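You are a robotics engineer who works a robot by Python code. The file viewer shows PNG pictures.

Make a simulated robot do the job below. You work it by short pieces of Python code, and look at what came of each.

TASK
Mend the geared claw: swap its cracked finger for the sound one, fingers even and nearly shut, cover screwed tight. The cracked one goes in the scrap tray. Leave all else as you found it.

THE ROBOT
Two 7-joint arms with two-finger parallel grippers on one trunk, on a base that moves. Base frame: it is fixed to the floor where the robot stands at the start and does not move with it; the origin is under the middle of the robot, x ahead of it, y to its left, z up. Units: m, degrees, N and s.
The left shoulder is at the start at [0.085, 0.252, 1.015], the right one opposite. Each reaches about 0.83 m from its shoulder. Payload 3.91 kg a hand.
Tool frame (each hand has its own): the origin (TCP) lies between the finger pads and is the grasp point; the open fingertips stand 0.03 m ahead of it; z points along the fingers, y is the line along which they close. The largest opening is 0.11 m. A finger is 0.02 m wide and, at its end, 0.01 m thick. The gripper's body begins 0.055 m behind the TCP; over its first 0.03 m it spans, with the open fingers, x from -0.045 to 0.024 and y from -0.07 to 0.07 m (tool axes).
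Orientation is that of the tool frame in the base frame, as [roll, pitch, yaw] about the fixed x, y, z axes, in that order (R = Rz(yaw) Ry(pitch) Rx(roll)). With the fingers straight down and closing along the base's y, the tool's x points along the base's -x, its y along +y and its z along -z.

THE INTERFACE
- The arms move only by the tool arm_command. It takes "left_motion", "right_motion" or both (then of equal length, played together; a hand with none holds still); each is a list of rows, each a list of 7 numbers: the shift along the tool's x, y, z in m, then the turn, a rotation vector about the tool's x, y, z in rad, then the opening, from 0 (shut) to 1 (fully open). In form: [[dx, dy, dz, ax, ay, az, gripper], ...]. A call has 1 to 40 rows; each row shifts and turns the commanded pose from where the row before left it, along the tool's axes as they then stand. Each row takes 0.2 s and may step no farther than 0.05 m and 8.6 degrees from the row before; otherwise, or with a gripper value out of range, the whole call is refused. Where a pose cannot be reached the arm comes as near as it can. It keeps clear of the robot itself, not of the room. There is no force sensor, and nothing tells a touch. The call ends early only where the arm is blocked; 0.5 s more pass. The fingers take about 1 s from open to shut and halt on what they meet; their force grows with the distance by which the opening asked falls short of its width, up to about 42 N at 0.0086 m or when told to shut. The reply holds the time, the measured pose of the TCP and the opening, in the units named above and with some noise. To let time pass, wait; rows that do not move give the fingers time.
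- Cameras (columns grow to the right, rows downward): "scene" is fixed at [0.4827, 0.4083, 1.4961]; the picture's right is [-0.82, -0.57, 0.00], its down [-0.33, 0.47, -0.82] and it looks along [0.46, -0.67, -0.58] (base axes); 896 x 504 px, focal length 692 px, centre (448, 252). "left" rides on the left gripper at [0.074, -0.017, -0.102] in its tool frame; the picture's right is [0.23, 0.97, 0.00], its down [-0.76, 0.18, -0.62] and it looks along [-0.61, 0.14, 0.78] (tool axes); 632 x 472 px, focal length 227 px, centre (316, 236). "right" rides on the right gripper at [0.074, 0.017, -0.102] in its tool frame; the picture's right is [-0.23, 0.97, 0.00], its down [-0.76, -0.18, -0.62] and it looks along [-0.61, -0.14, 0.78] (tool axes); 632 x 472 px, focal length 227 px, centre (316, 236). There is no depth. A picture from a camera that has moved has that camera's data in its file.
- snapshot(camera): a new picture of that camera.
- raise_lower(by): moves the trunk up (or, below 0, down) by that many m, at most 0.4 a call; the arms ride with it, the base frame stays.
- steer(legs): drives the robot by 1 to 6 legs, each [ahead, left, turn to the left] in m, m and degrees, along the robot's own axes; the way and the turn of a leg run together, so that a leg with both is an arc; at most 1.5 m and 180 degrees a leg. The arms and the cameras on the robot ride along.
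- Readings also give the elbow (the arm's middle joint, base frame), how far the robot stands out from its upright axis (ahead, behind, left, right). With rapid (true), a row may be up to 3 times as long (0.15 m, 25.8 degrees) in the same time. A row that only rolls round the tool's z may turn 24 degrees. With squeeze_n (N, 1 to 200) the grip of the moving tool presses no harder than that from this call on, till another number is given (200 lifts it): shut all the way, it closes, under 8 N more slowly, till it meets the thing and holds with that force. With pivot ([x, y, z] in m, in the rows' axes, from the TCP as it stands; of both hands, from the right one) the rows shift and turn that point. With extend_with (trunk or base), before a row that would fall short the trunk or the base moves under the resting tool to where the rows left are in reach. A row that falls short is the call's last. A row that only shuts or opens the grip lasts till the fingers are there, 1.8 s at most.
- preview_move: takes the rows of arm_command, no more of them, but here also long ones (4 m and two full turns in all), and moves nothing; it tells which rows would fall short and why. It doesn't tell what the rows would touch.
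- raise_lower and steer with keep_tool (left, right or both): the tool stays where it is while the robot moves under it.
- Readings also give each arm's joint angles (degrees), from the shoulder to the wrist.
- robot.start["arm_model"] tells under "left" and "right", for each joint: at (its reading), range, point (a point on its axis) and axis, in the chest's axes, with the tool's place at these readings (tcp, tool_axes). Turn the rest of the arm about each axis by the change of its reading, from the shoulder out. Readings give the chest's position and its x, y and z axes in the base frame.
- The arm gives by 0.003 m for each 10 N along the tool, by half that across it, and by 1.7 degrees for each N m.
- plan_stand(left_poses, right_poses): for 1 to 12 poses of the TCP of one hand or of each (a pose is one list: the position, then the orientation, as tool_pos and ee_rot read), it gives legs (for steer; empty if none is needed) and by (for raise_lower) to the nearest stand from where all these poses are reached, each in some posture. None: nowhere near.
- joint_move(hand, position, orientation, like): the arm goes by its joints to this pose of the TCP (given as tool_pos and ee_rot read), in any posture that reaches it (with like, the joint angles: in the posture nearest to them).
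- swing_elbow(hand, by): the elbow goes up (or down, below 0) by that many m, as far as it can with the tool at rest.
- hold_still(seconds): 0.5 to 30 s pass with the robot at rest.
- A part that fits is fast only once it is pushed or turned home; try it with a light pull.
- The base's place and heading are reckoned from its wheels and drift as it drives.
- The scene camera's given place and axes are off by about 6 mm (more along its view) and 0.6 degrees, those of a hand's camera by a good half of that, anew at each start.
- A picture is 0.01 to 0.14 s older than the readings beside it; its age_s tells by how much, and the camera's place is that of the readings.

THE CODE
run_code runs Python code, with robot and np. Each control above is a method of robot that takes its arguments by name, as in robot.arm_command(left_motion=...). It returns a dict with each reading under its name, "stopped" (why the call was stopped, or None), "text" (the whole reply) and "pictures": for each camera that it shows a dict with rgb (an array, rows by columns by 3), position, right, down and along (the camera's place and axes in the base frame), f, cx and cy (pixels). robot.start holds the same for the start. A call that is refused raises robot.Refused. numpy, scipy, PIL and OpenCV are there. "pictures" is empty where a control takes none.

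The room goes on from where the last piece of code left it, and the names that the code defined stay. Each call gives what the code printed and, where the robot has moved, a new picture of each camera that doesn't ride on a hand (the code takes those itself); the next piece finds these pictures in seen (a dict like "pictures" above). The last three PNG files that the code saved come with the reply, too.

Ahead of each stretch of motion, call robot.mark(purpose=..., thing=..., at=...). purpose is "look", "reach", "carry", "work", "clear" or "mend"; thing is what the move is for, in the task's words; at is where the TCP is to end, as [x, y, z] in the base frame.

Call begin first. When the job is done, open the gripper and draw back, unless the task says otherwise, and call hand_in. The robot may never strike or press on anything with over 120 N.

Request:
begin()

```text
The code runs in /workdir/runs/start0.
time: 0.0
left_tool_pos: [0.4673, 0.0147, 1.0115]
left_ee_rot: [180.0, 0.0, 179.9]
left_gripper_width: 0.1103
left_joint angles: [136.6, 12.7, -71.9, 92.4, -77.0, 109.8, -96.2]
left_elbow: [0.408, 0.2974, 1.0904]
right_tool_pos: [0.4334, -0.4022, 0.9505]
right_ee_rot: [180.0, 0.0, -180.0]
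right_gripper_width: 0.11
right_joint angles: [18.1, 117.4, 23.1, 114.1, 115.6, -83.2, 32.1]
right_elbow: [0.1576, -0.5414, 1.1662]
trunk travel left (down, up): [-0.275, 0.239]
robot x, y, heading: [0.004, -0.001, -0.1]
stands out: [0.516, 0.319, 0.365, 0.622]
chest position: [0.0684, 0.0004, 1.027]
chest axes: [[0.82, 0.0, -0.5723], [0.0, 1.0, 0.0], [0.5723, 0.0, 0.82]]
at 0 s; pictures: scene
```

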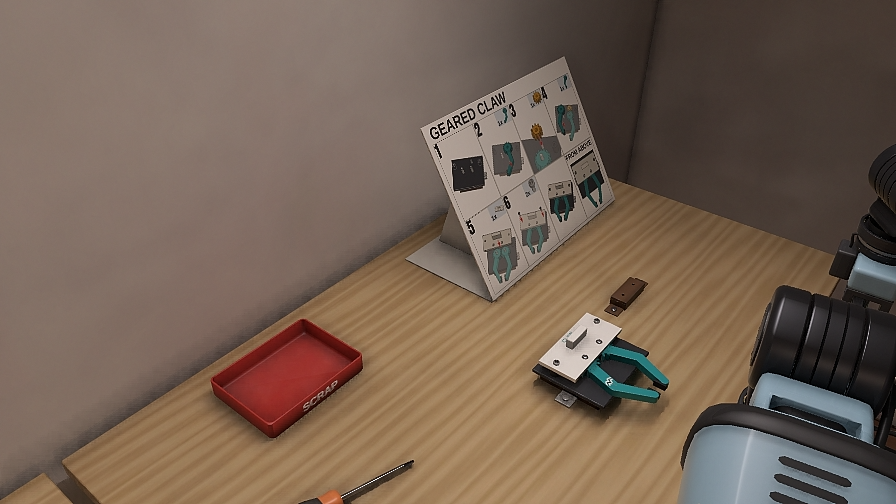

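```python
from PIL import Image
import cv2, json
print(robot.start.keys())
print(robot.start['text'] if 'text' in robot.start else '')
pics={}
for c in ['scene','left','right']:
    r=robot.snapshot(camera=c)
    p=r['pictures'][c]; pics[c]=p
    print(c,{k:v for k,v in p.items() if k!='rgb'})
    Image.fromarray(p['rgb']).resize((p['rgb'].shape[1]*2,p['rgb'].shape[0]*2),Image.LANCZOS).save(c+'.png')
print(robot.start['arm_model'])
```

```text
dict_keys(['stopped', 'text', 'time', 'left_tool_pos', 'left_ee_rot', 'left_gripper_width', 'left_joint angles', 'left_elbow', 'right_tool_pos', 'right_ee_rot', 'right_gripper_width', 'right_joint angles', 'right_elbow', 'trunk travel left (down, up)', 'robot x, y, heading', 'stands out', 'chest position', 'chest axes', 'pictures', 'arm_model'])
time: 0.0
left_tool_pos: [0.4673, 0.0147, 1.0115]
left_ee_rot: [180.0, 0.0, 179.9]
left_gripper_width: 0.1103
left_joint angles: [136.6, 12.7, -71.9, 92.4, -77.0, 109.8, -96.2]
left_elbow: [0.408, 0.2974, 1.0904]
right_tool_pos: [0.4334, -0.4022, 0.9505]
right_ee_rot: [180.0, 0.0, -180.0]
right_gripper_width: 0.11
right_joint angles: [18.1, 117.4, 23.1, 114.1, 115.6, -83.2, 32.1]
right_elbow: [0.1576, -0.5414, 1.1662]
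trunk travel left (down, up): [-0.275, 0.239]
robot x, y, heading: [0.004, -0.001, -0.1]
stands out: [0.516, 0.319, 0.365, 0.622]
chest position: [0.0684, 0.0004, 1.027]
chest axes: [[0.82, 0.0, -0.5723], [0.0, 1.0, 0.0], [0.5723, 0.0, 0.82]]
scene {'position': array([0.4827, 0.4083, 1.4961]), 'right': array([-0.8236, -0.5672,  0.    ]), 'down': array([-0.3262,  0.4736, -0.8181]), 'along': array([ 0.4641, -0.6738, -0.5751]), 'f': 692.4, 'cx': 448.0, 'cy': 252.0, 'age_s': 0.045}
left {'position': array([ 0.3938, -0.0018,  1.1138]), 'right': array([-0.2274,  0.9738, -0.0011]), 'down': array([0.7616, 0.1785, 0.6229]), 'along': array([ 0.6068,  0.1409, -0.7822]), 'f': 226.8, 'cx': 316.0, 'cy': 236.0, 'age_s': 0.043}
right {'position': array([ 0.3571, -0.3853,  1.053 ]), 'right': array([2.282e-01, 9.736e-01, 1.000e-04]), 'down': array([ 0.7608, -0.1784,  0.6241]), 'along': array([ 0.6076, -0.1424, -0.7814]), 'f': 226.8, 'cx': 316.0, 'cy': 236.0, 'age_s': 0.037}
{'left': {'at': [136.63, 12.74, -71.9, 92.38, -76.96, 109.76, -96.24], 'range': [[-66.0, 170.0], [-23.0, 147.0], [-147.0, 147.0], [2.0, 144.0], [-164.0, 164.0], [-115.0, 115.0], [-172.0, 172.0]], 'point': [[0.02, 0.182, 0.0], [0.02, 0.252, 0.0], [0.0869, 0.274, 0.0708], [0.2405, 0.2976, 0.2469], [0.2497, 0.2111, 0.3017], [0.2268, 0.0157, 0.3719], [0.2582, 0.0157, 0.3268]], 'axis': [[0.0, -1.0, 0.0], [-0.7269, 0.0, 0.6867], [-0.6698, -0.2206, -0.709], [0.738, -0.3031, -0.6029], [0.1096, 0.9354, -0.336], [0.8152, 0.1088, 0.5688], [-0.5723, 0.0002, 0.8201]], 'slides': [False, False, False, False, False, False, False], 'tcp': [0.3355, 0.0156, 0.2161], 'tool_axes': [[-0.8201, -0.0001, -0.5723], [0.0, 1.0, -0.0002], [0.5723, -0.0002, -0.8201]]}, 'right': {'at': [18.12, 117.37, 23.08, 114.14, 115.6, -83.17, 32.1], 'range': [[-66.0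, 170.0], [-23.0, 147.0], [-147.0, 147.0], [2.0, 144.0], [-164.0, 164.0], [-115.0, 115.0], [-172.0, 172.0]], 'point': [[0.02, -0.182, 0.0], [0.02, -0.252, 0.0], [0.0057, -0.3407, 0.0436], [-0.0046, -0.5421, 0.1639], [0.0754, -0.5124, 0.2213], [0.2336, -0.4021, 0.3015], [0.2651, -0.4021, 0.2565]], 'axis': [[0.0, -1.0, 0.0], [-0.9504, 0.0, -0.311], [-0.143, -0.888, 0.437], [-0.6266, 0.423, 0.6545], [0.7576, 0.5276, 0.3843], [0.4356, -0.8471, 0.3043], [0.5728, 0.0001, -0.8197]], 'slides': [False, False, False, False, False, False, False], 'tcp': [0.3424, -0.4021, 0.1458], 'tool_axes': [[-0.8197, 0.0, -0.5728], [-0.0001, 1.0, 0.0001], [0.5728, 0.0001, -0.8197]]}}
at 0 s; pictures: scene.png, left.png, right.png
```

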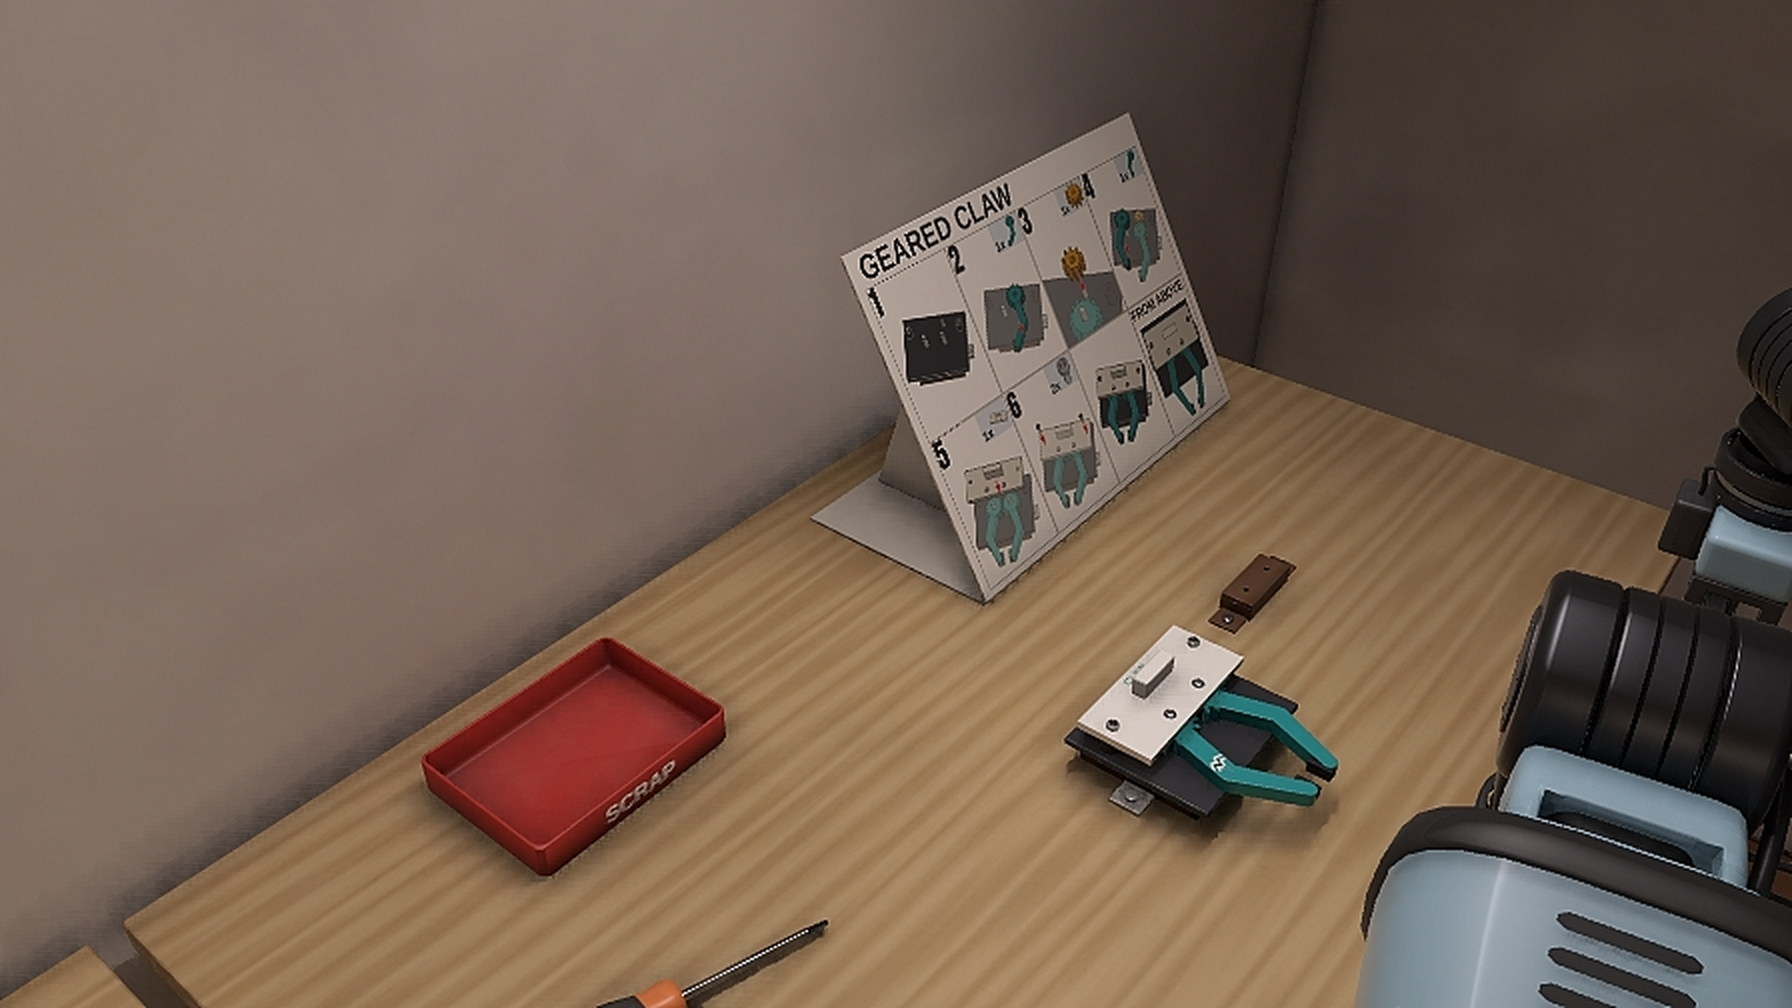

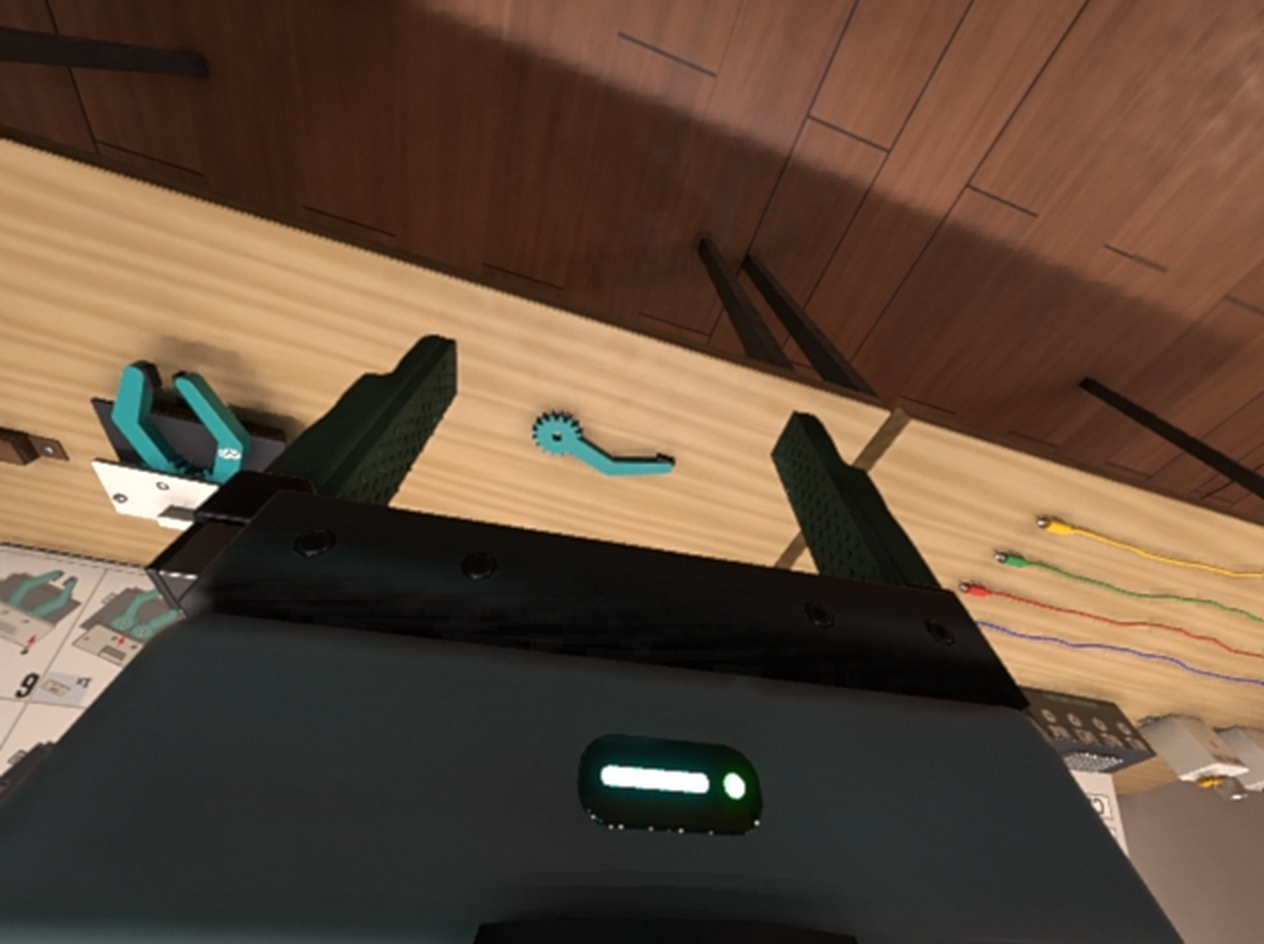

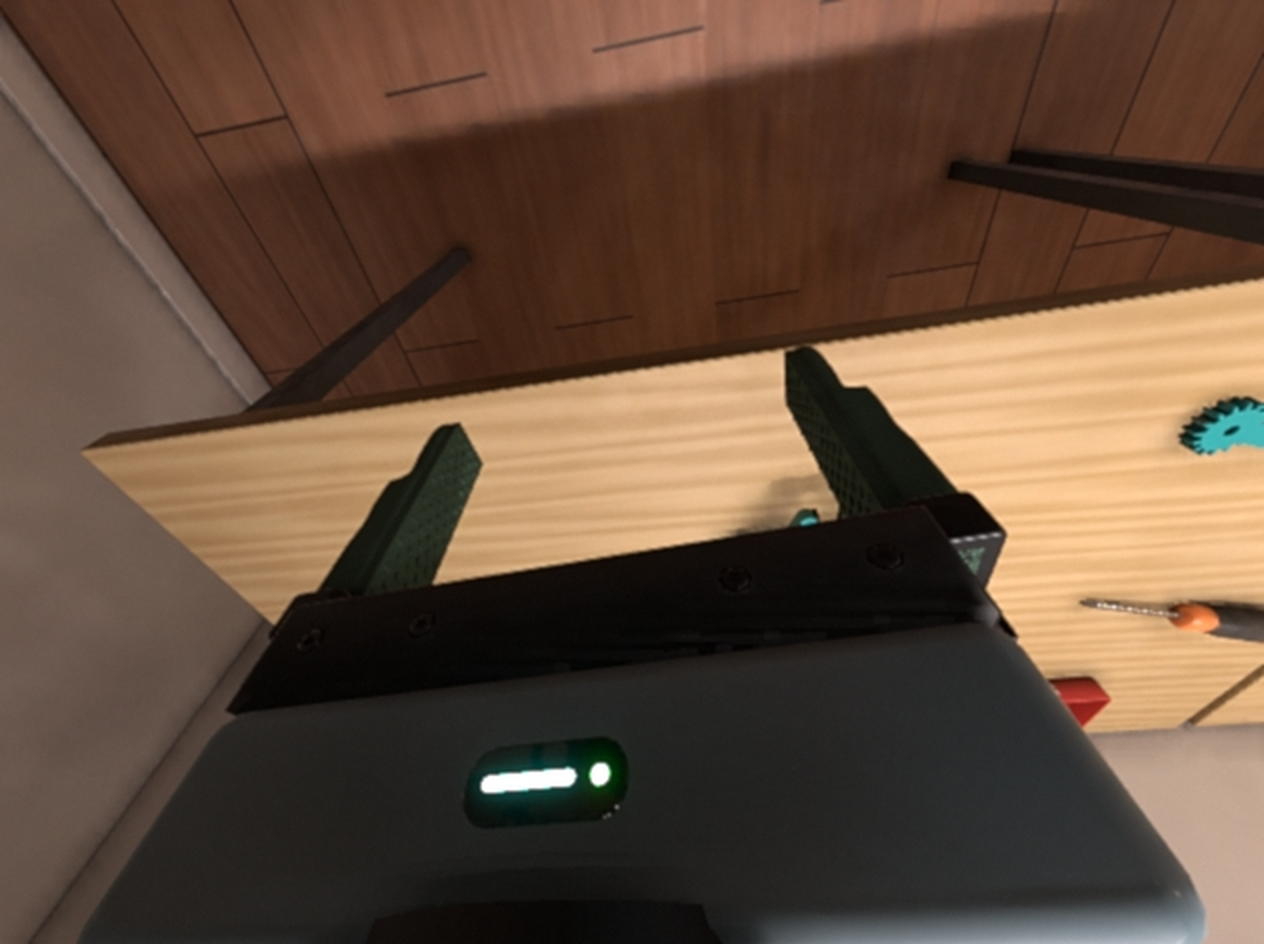

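```python
def avg(c,n=6):
    ims=[]
    for i in range(n):
        p=robot.snapshot(camera=c)['pictures'][c]
        ims.append(p['rgb'].astype(np.float32))
    p=dict(p); p['rgb']=np.clip(np.mean(ims,0)+.5,0,255).astype(np.uint8); p['std']=np.std(ims,0).mean()
    return p
def crop(p,x0,y0,x1,y1,s,name,gain=1.0):
    im=p['rgb'][y0:y1,x0:x1]
    im=cv2.resize(im,None,fx=s,fy=s,interpolation=cv2.INTER_CUBIC)
    if gain!=1: im=np.clip(255*(im/255.)**(1/gain),0,255).astype(np.uint8)
    Image.fromarray(im).save(name)
S0=avg('scene',8);print(S0['std'])
crop(S0,400,50,630,310,5,'a.png',1.4)
crop(S0,520,265,690,425,8,'b.png',1.3)
L0=avg('left');R0=avg('right')
crop(L0,0,160,360,360,4,'c.png',1.2)
```

```text
0.6891101
at 0 s; pictures: a.png, b.png, c.png
```

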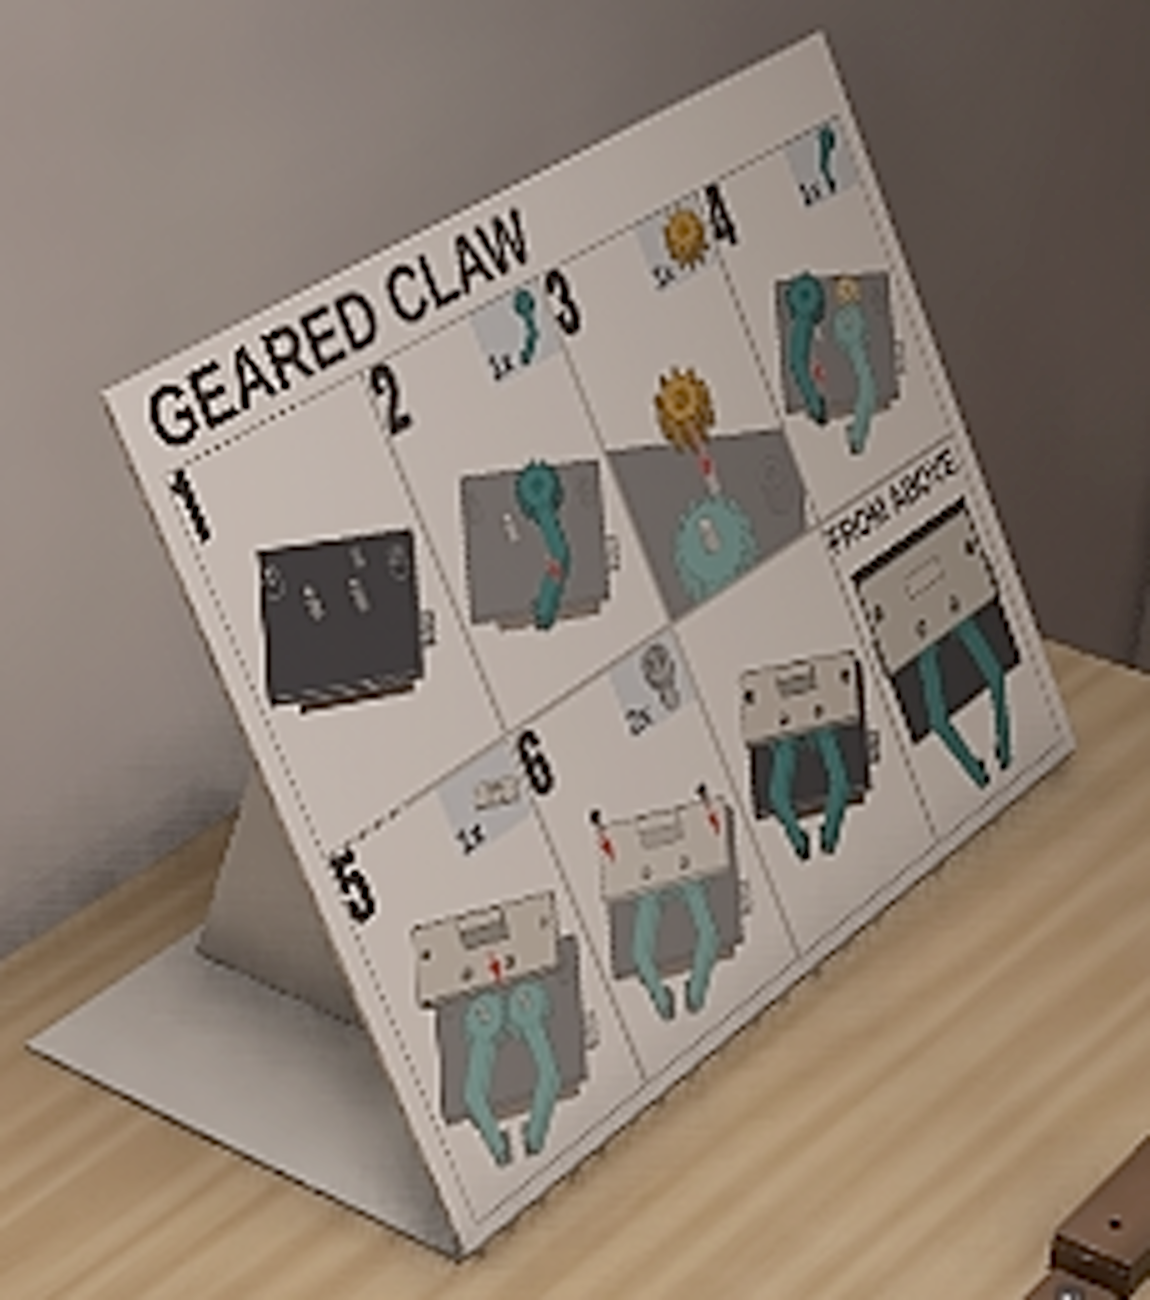

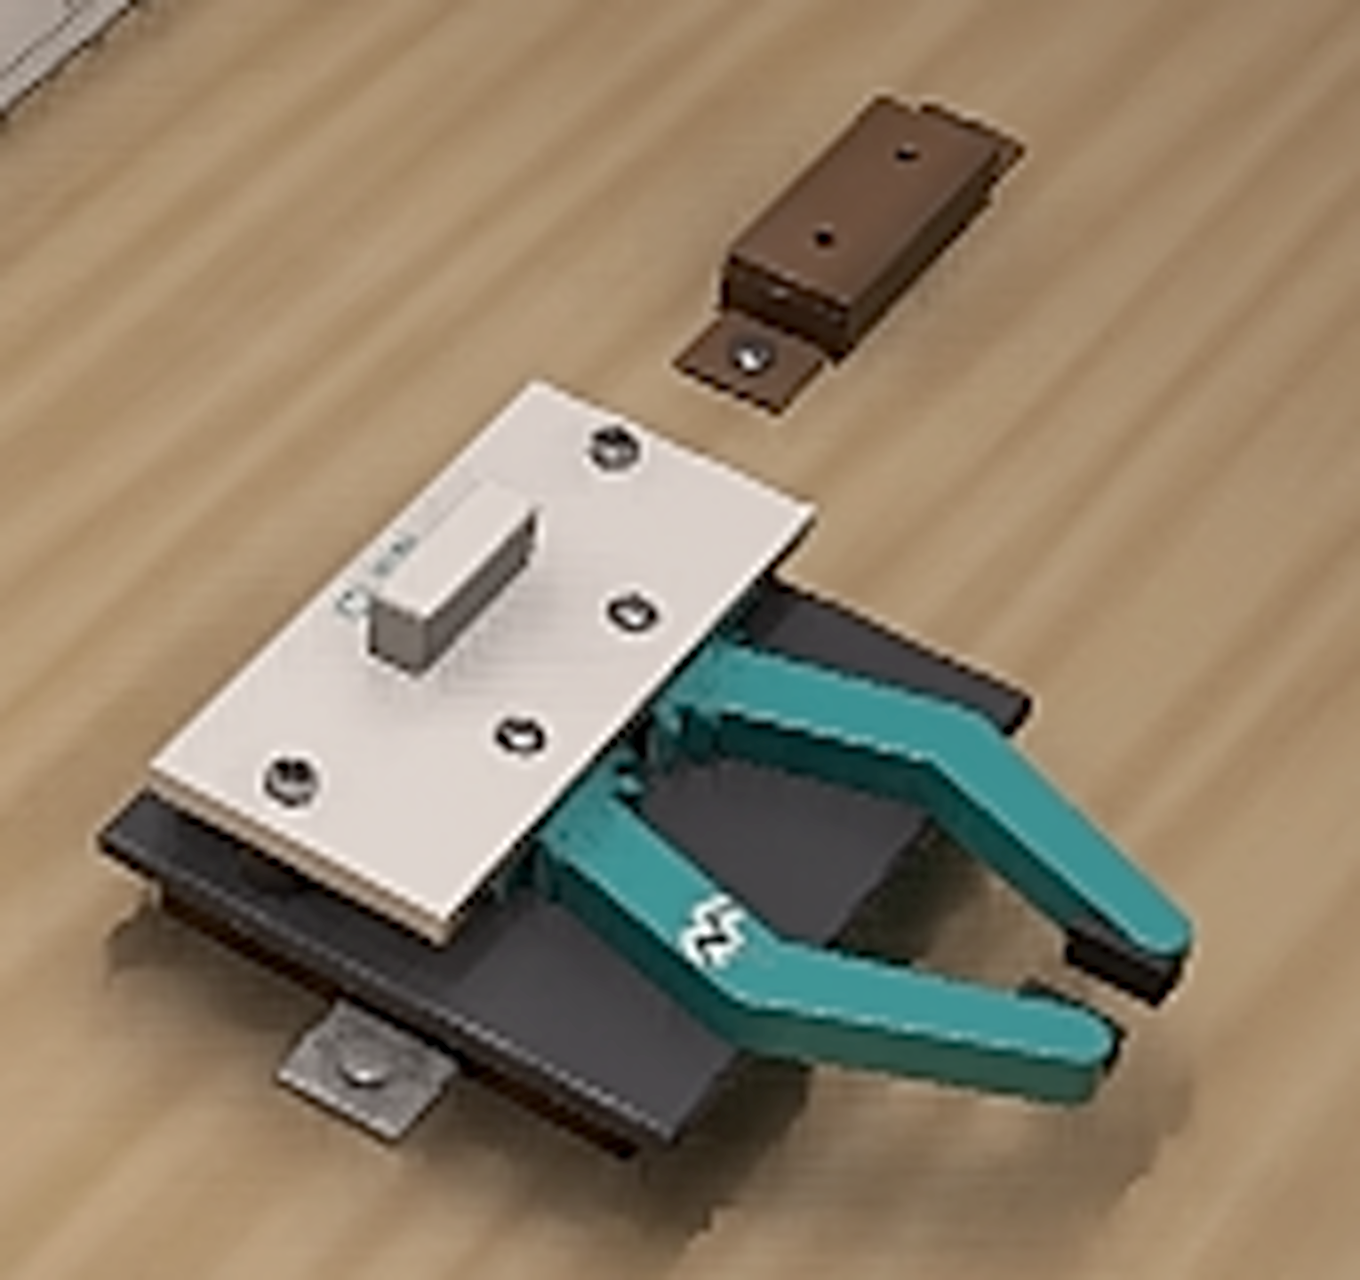

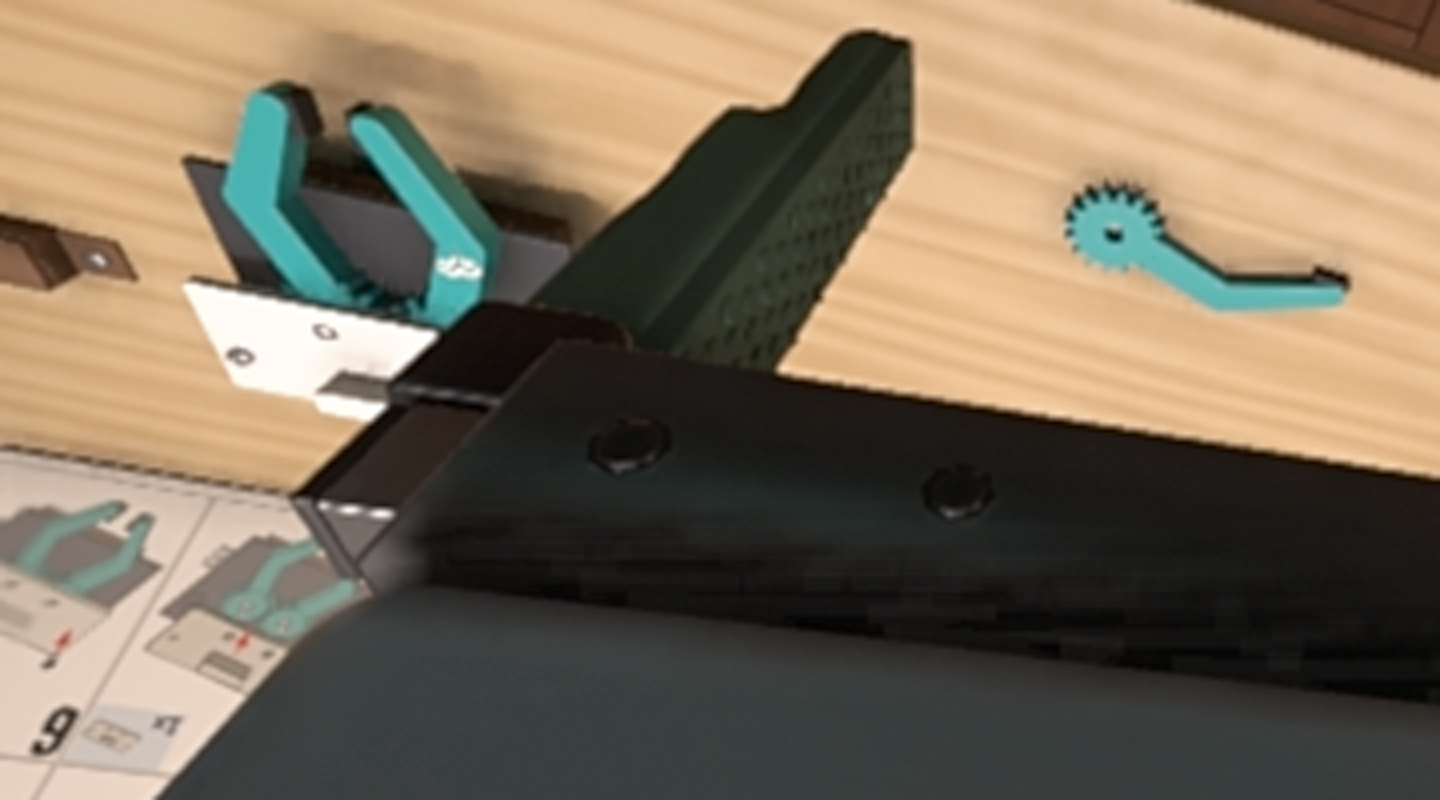

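```python
def ray(p,u,v):
    d=np.array(p['along'])+np.array(p['right'])*(u-p['cx'])/p['f']+np.array(p['down'])*(v-p['cy'])/p['f']
    return np.array(p['position']),d/np.linalg.norm(d)
def onz(p,u,v,z):
    o,d=ray(p,u,v); return o+d*(z-o[2])/d[2]
def proj(p,X):
    d=np.array(X)-np.array(p['position']); z=d@np.array(p['along'])
    return np.stack([p['cx']+p['f']*(d@np.array(p['right']))/z,p['cy']+p['f']*(d@np.array(p['down']))/z],-1)
def tri(obs):
    A=np.zeros((3,3));b=np.zeros(3);rs=[]
    for p,u,v in obs:
        o,d=ray(p,u,v);M=np.eye(3)-np.outer(d,d);A+=M;b+=M@o;rs.append((o,M))
    X=np.linalg.solve(A,b)
    return X,[round(float(np.linalg.norm(M@(X-o))),4) for o,M in rs]
np.set_printoptions(precision=4,suppress=True)
sb=lambda X,Y:(S0,520+X/8,265+Y/8)
lc=lambda X,Y:(L0,X/4,160+Y/4)
for n,a,b in [('covercorner',(818,508),(185,282)),('screwR',(614,447),(240,356)),('pinR',(633,612),(325,331)),('holderscrew',(750,356),(98,260)),('crack',(715,932),(459,266)),('basecorner',(1030,700),(185,158)),('holdertab',(778,412),(122,240))]:
    print(n,*tri([sb(*a),lc(*b)]))
print('sd tip',tri([(S0,413.5,462),(R0,541,301)]))
print('sd neck',tri([(S0,342,497),(R0,586,307)]))
print('gear',tri([(L0,1113/4,160+234/4),(R0,616,215.5)]))
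crop(R0,520,180,632,380,6,'a.png')
crop(S0,280,440,440,504,8,'b.png')
crop(L0,255,195,350,250,12,'c.png')
```

```text
covercorner [ 0.7069 -0.3715  0.8215] [0.0034, 0.0034]
screwR [ 0.7445 -0.3652  0.8231] [0.004, 0.004]
pinR [ 0.7239 -0.328   0.8203] [0.0036, 0.0036]
holderscrew [ 0.7525 -0.4636  0.7739] [0.0044, 0.0044]
crack [ 0.6822 -0.2711  0.8113] [0.0033, 0.0033]
basecorner [ 0.662  -0.3707  0.7985] [0.0035, 0.0035]
holdertab [ 0.7425 -0.4547  0.7691] [0.0035, 0.0035]
sd tip (array([ 0.8386, -0.0311,  0.7765]), [0.0008, 0.0008])
sd neck (array([0.8759, 0.0611, 0.7807]), [0.0003, 0.0003])
gear (array([ 0.6248, -0.0156,  0.7864]), [0.0001, 0.0001])
at 0 s; pictures: a.png, b.png, c.png
```

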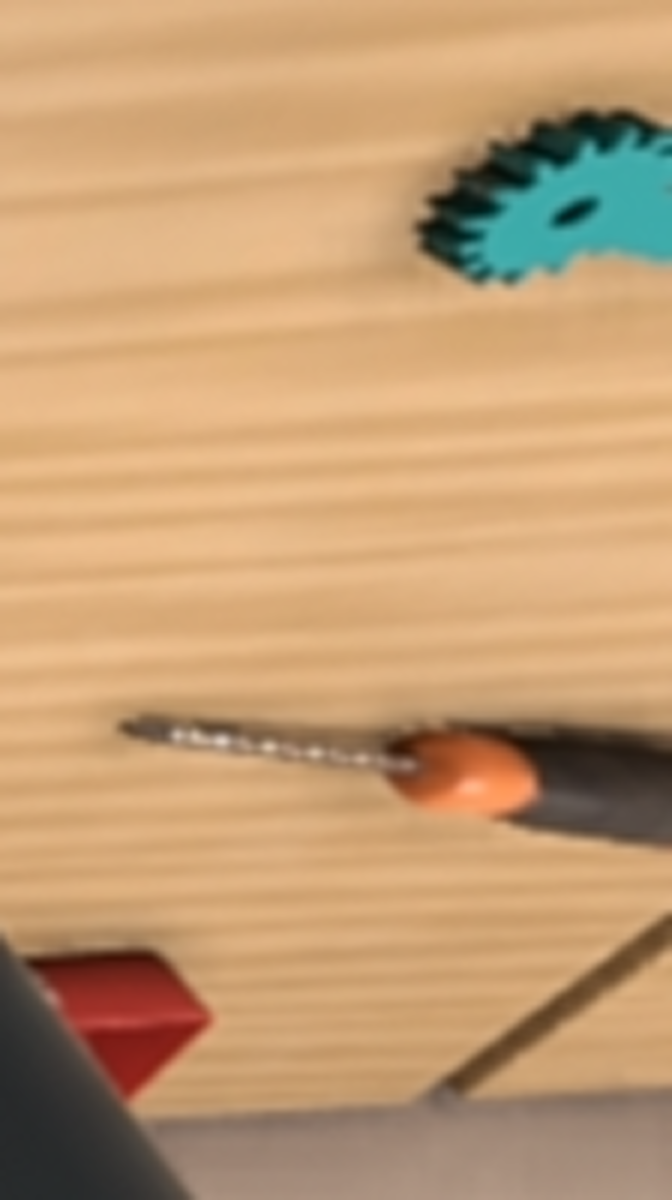

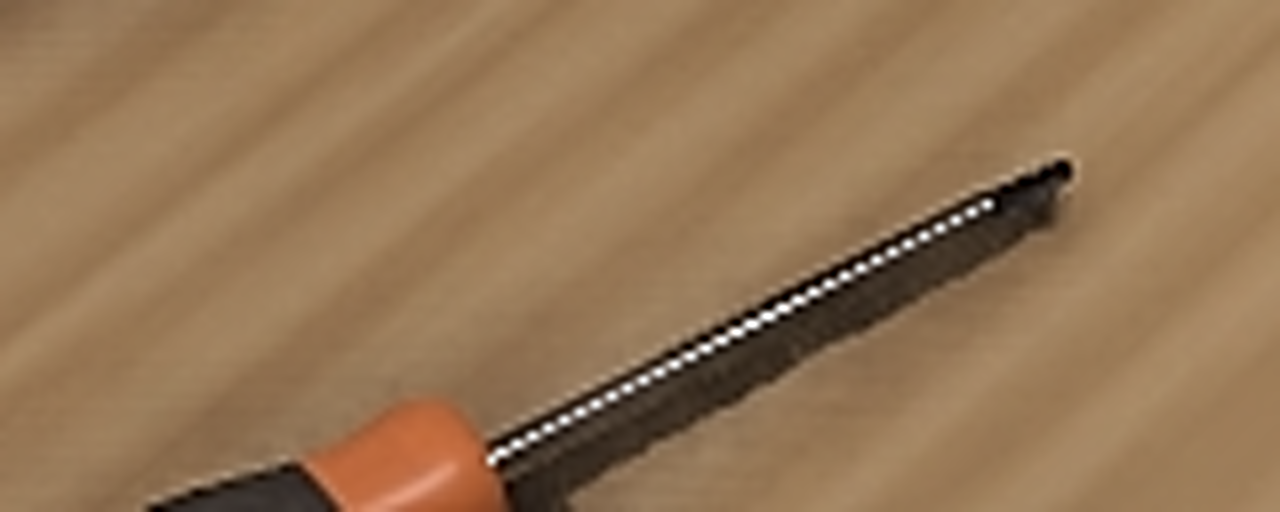

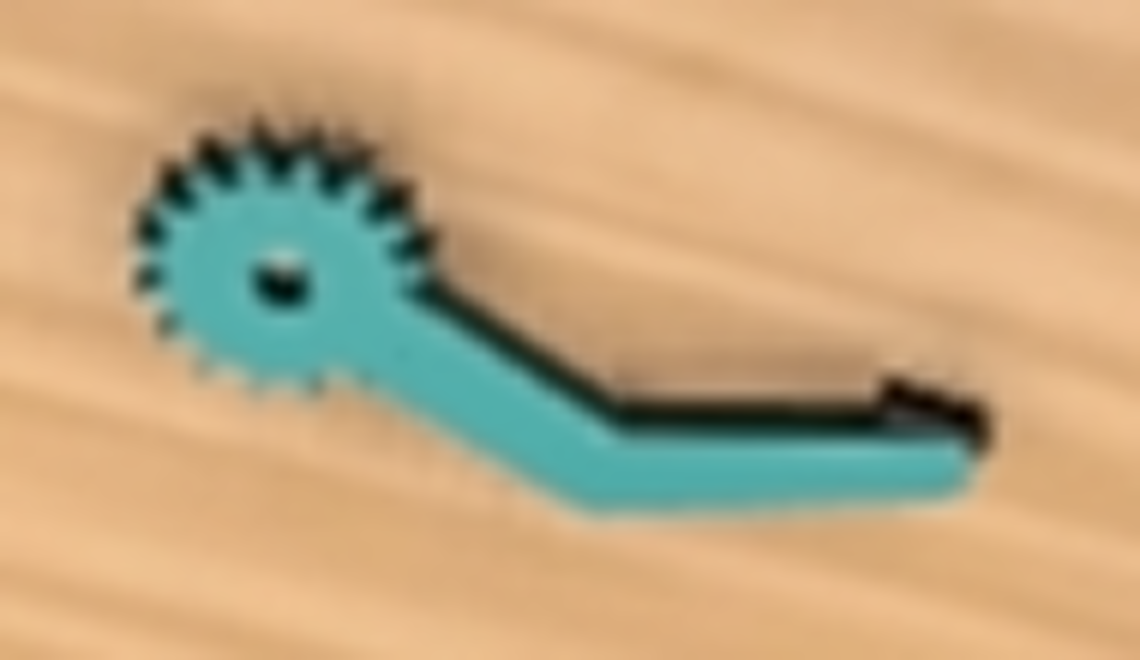

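```python
src=np.float32([[102,390],[823,32],[1075,750],[465,1260]])/5+np.float32([400,50])-.5
H=cv2.getPerspectiveTransform(src,np.float32([[0,0],[1500,0],[1500,1000],[0,1000]]))
im=cv2.warpPerspective(S0['rgb'],H,(1500,1000),flags=cv2.INTER_CUBIC)
Image.fromarray(np.clip(im*1.4,0,255).astype(np.uint8)).save('a.png')
def ortho(p,z,xr,yr,res,name=None,grid=0.05,gain=1):
    # picture: up = +x, left=+y
    xs=np.arange(xr[1],xr[0],-res)-res/2;ys=np.arange(yr[1],yr[0],-res)-res/2
    X,Y=np.meshgrid(xs,ys,indexing='ij')
    uv=proj(p,np.stack([X,Y,np.full_like(X,z)],-1))-.5
    im=cv2.remap(p['rgb'],uv[...,0].astype(np.float32),uv[...,1].astype(np.float32),cv2.INTER_CUBIC)
    if gain!=1: im=np.clip(255*(im/255.)**(1/gain),0,255).astype(np.uint8)
    if grid:
        for x in np.arange(np.ceil(xr[0]/grid)*grid,xr[1],grid):
            r=int(round((xr[1]-x)/res));cv2.line(im,(0,r),(12,r),(255,255,0),1);cv2.putText(im,'%.3f'%x,(14,r+4),0,.4,(255,255,0),1)
            for y in np.arange(np.ceil(yr[0]/grid)*grid,yr[1],grid):
                c=int(round((yr[1]-y)/res));cv2.drawMarker(im,(c,r),(255,255,0),cv2.MARKER_CROSS,5,1)
        for y in np.arange(np.ceil(yr[0]/grid)*grid,yr[1],grid):
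            c=int(round((yr[1]-y)/res));cv2.line(im,(c,0),(c,12),(255,255,0),1);cv2.putText(im,'%.3f'%y,(c-20,24),0,.4,(255,255,0),1)
    if name: Image.fromarray(im).save(name)
    return im
ortho(S0,.772,(.45,1.25),(-.9,.35),.001,'b.png',.1);
ortho(L0,.78,(.45,1.0),(-.6,.5),.001,'c.png',.1);
```

```text
at 0 s; pictures: a.png, b.png, c.png
```

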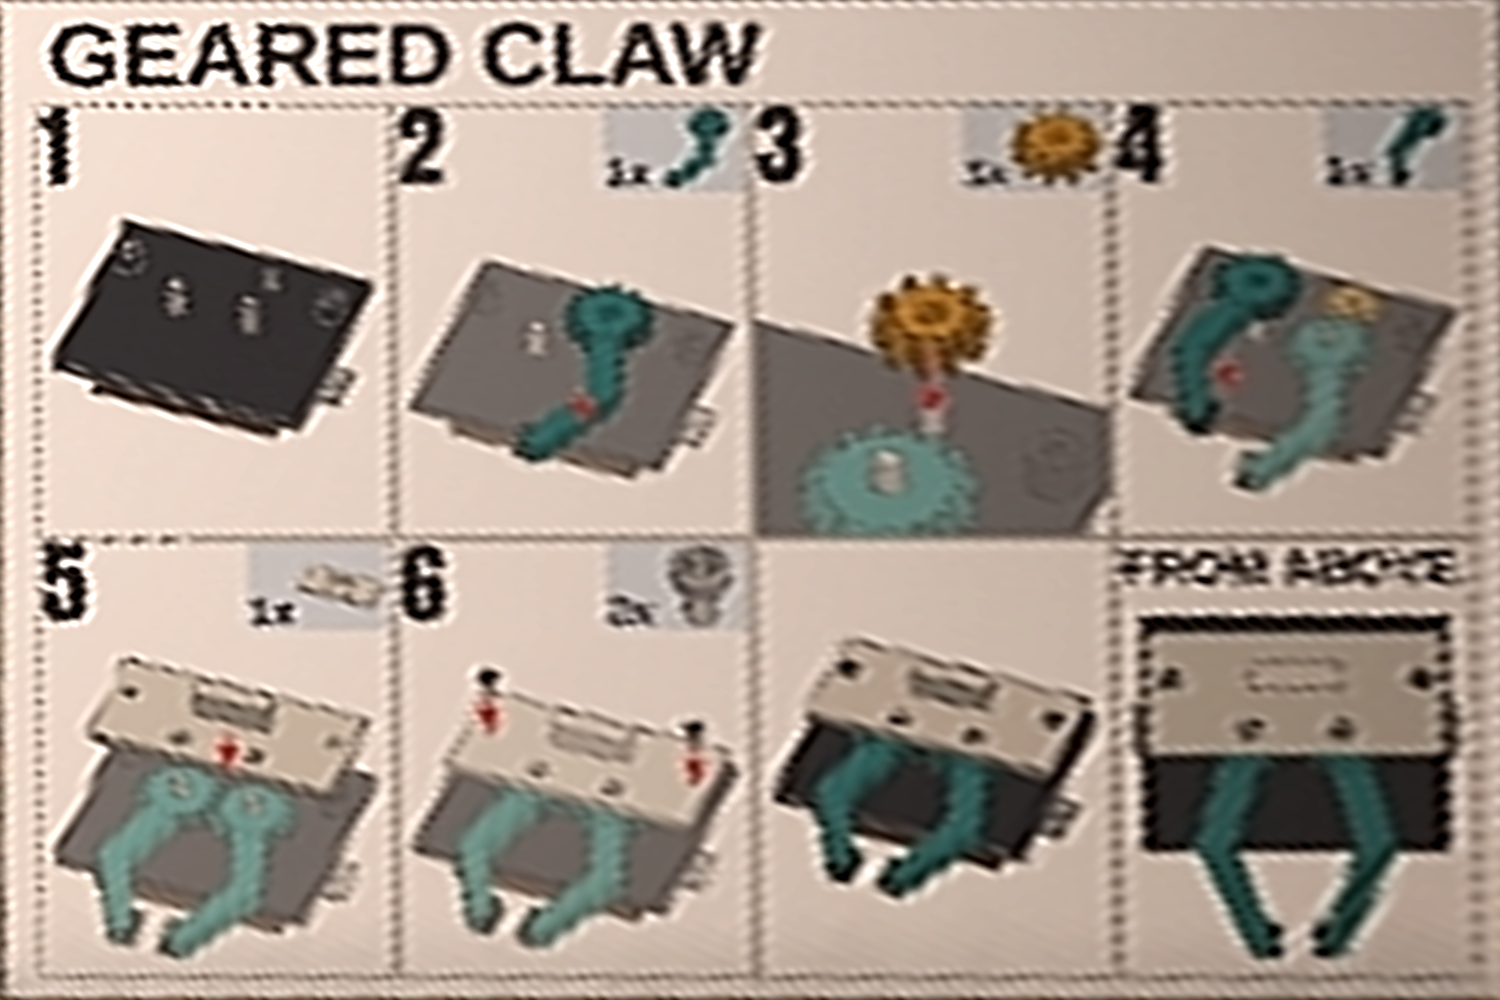

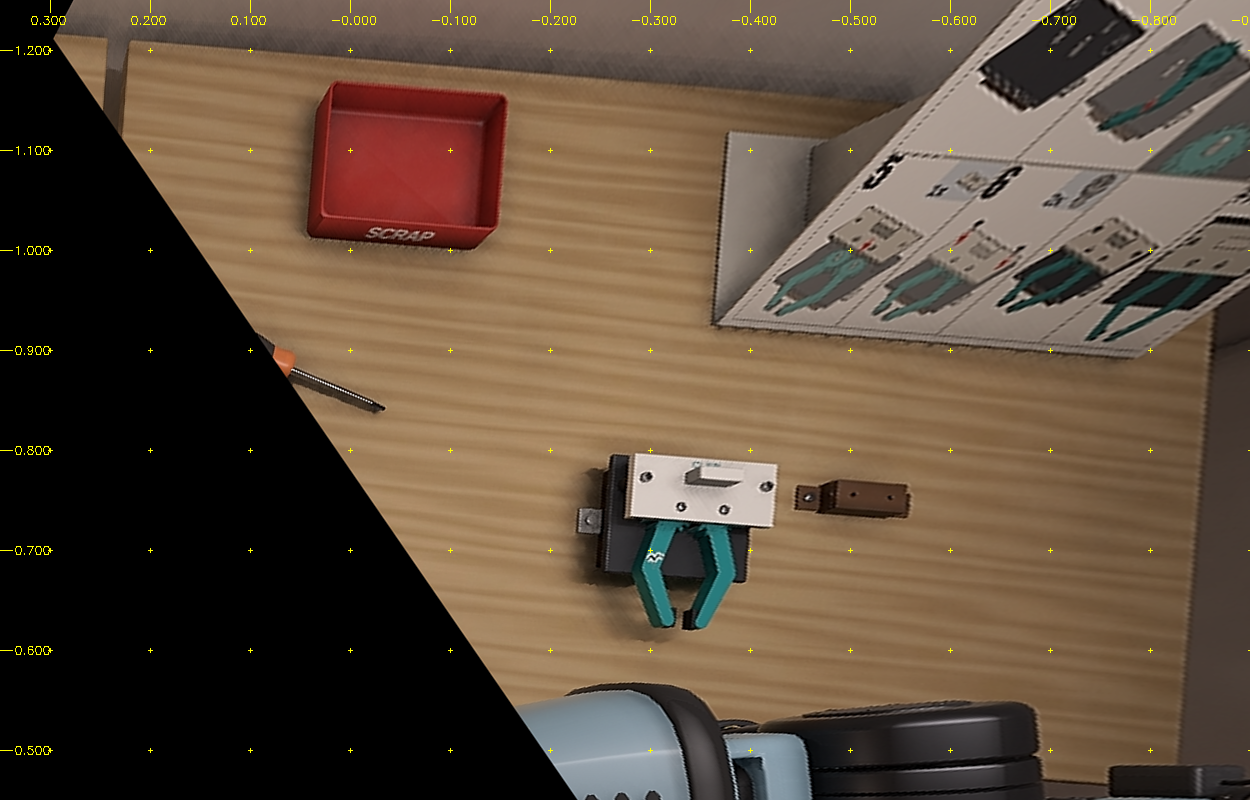

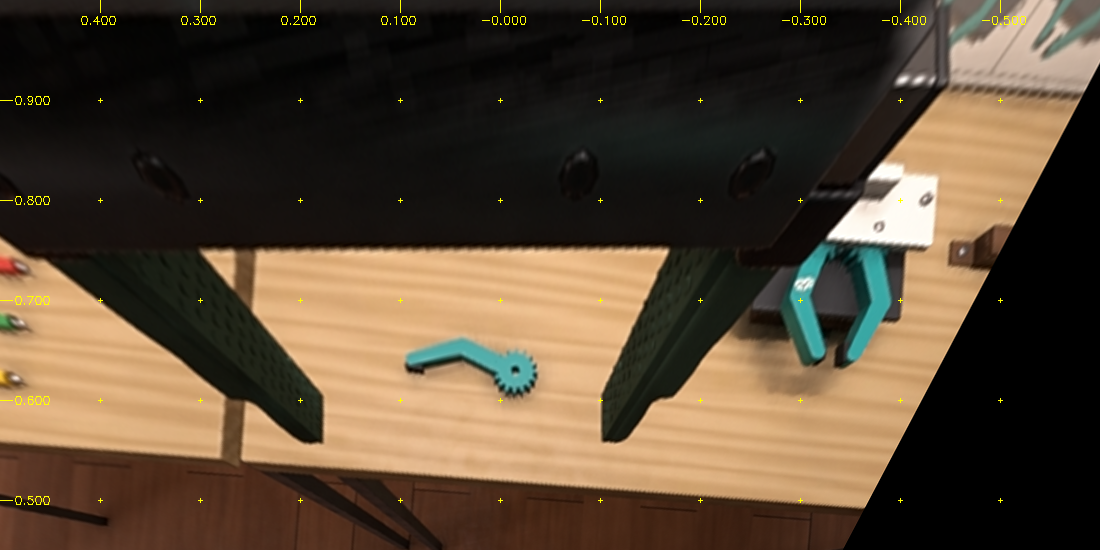

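```python
print('legs',onz(L0,704/2,243/2,0),onz(L0,748/2,258/2,0),onz(R0,462/2,254/2,0),onz(R0,953/2,170/2,0),onz(R0,1017/2,156/2,0))
print('skirt',onz(R0,0,15/2,0),onz(R0,272/2,385/2,0))
print('table corner',onz(R0,83/2,450/2,.772),onz(R0,270/2,620/2,.772),onz(R0,1260/2,280/2,.772),onz(L0,0,140/2,.772),onz(L0,885/2,410/2,.772))
from scipy.spatial.transform import Rotation as Rot
from scipy.optimize import least_squares
AM=robot.start['arm_model']
def fk_chest(h,q):
    m=AM[h];R=np.eye(3);t=np.zeros(3);pts=[]
    for i in range(7):
        a=np.array(m['axis'][i]);a=a/np.linalg.norm(a);p=np.array(m['point'][i])
        pts.append(R@p+t)
        Ri=Rot.from_rotvec(a*np.radians(q[i]-m['at'][i])).as_matrix()
        t=t+R@(p-Ri@p);R=R@Ri
    return R@np.array(m['tcp'])+t,R@np.array(m['tool_axes']).T,pts
st=robot.start
Rc=np.array(st['chest axes']).T;pc=np.array(st['chest position'])
for h in ['left','right']:
    p,R,pts=fk_chest(h,st[h+'_joint angles']);print(h,Rc@p+pc,(Rc@R).round(3).tolist(),Rc@pts[3]+pc,Rc@pts[5]+pc)
def Rdown(yaw,tilt=0,tdir=0):
    # fingers down, yaw (deg) from neutral (tool x = -X); tilt: fingers lean toward direction tdir
    R=Rot.from_euler('z',yaw,degrees=True).as_matrix()@np.diag([-1.,1,-1])
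    d=np.radians(tdir);ax=np.array([np.sin(d),-np.cos(d),0])
    return Rot.from_rotvec(ax*np.radians(tilt)).as_matrix()@R
def eul(R): return Rot.from_matrix(R).as_euler('xyz',degrees=True).tolist()
def pose(p,R): return list(map(float,p))+eul(R)
LP=[pose([.885,.085,.80],Rdown(68)),pose([.645,.02,.80],Rdown(-30)),pose([.755,-.31,.85],Rdown(86)),pose([.69,-.275,.83],Rdown(-25)),pose([1.04,-.05,.83],Rdown(0,25,0))]
RP=[pose([.745,-.365,1.0],Rdown(0)),pose([.755,-.25,1.0],Rdown(0)),pose([.75,-.53,.96],Rdown(0))]
print(robot.plan_stand(left_poses=LP,right_poses=RP))
```

```text
legs [0.5829 0.2067 0.    ] [ 0.5897  0.3146 -0.    ] [ 0.5094 -0.7958  0.    ] [0.5881 0.2001 0.    ] [0.592  0.3145 0.    ]
skirt [ 0.0011 -1.3703  0.    ] [ 0.6849 -1.4146  0.    ]
table corner [ 0.459  -0.8395  0.772 ] [ 0.6847 -0.8607  0.772 ] [ 0.5188 -0.041   0.772 ] [ 0.495 -0.374  0.772] [0.5418 0.258  0.772 ]
left [0.467  0.0159 1.0119] [[-1.0, -0.0, 0.0], [-0.0, 1.0, 0.001], [-0.0, 0.001, -1.0]] [0.407  0.2978 1.0917] [0.467  0.0158 1.2019]
right [ 0.4327 -0.4018  0.9507] [[-1.0, 0.0, 0.0], [0.0, 1.0, -0.001], [-0.0, -0.0, -1.0]] [ 0.1585 -0.5416  1.1642] [ 0.4326 -0.4017  1.1407]
{'stopped': None, 'text': 'legs: [[0.45, -0.225, 0.0]]\nby: 0.2', 'legs': [[0.45, -0.225, 0.0]], 'by': 0.2, 'pictures': {}}
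at 0 s; pictures: scene
```

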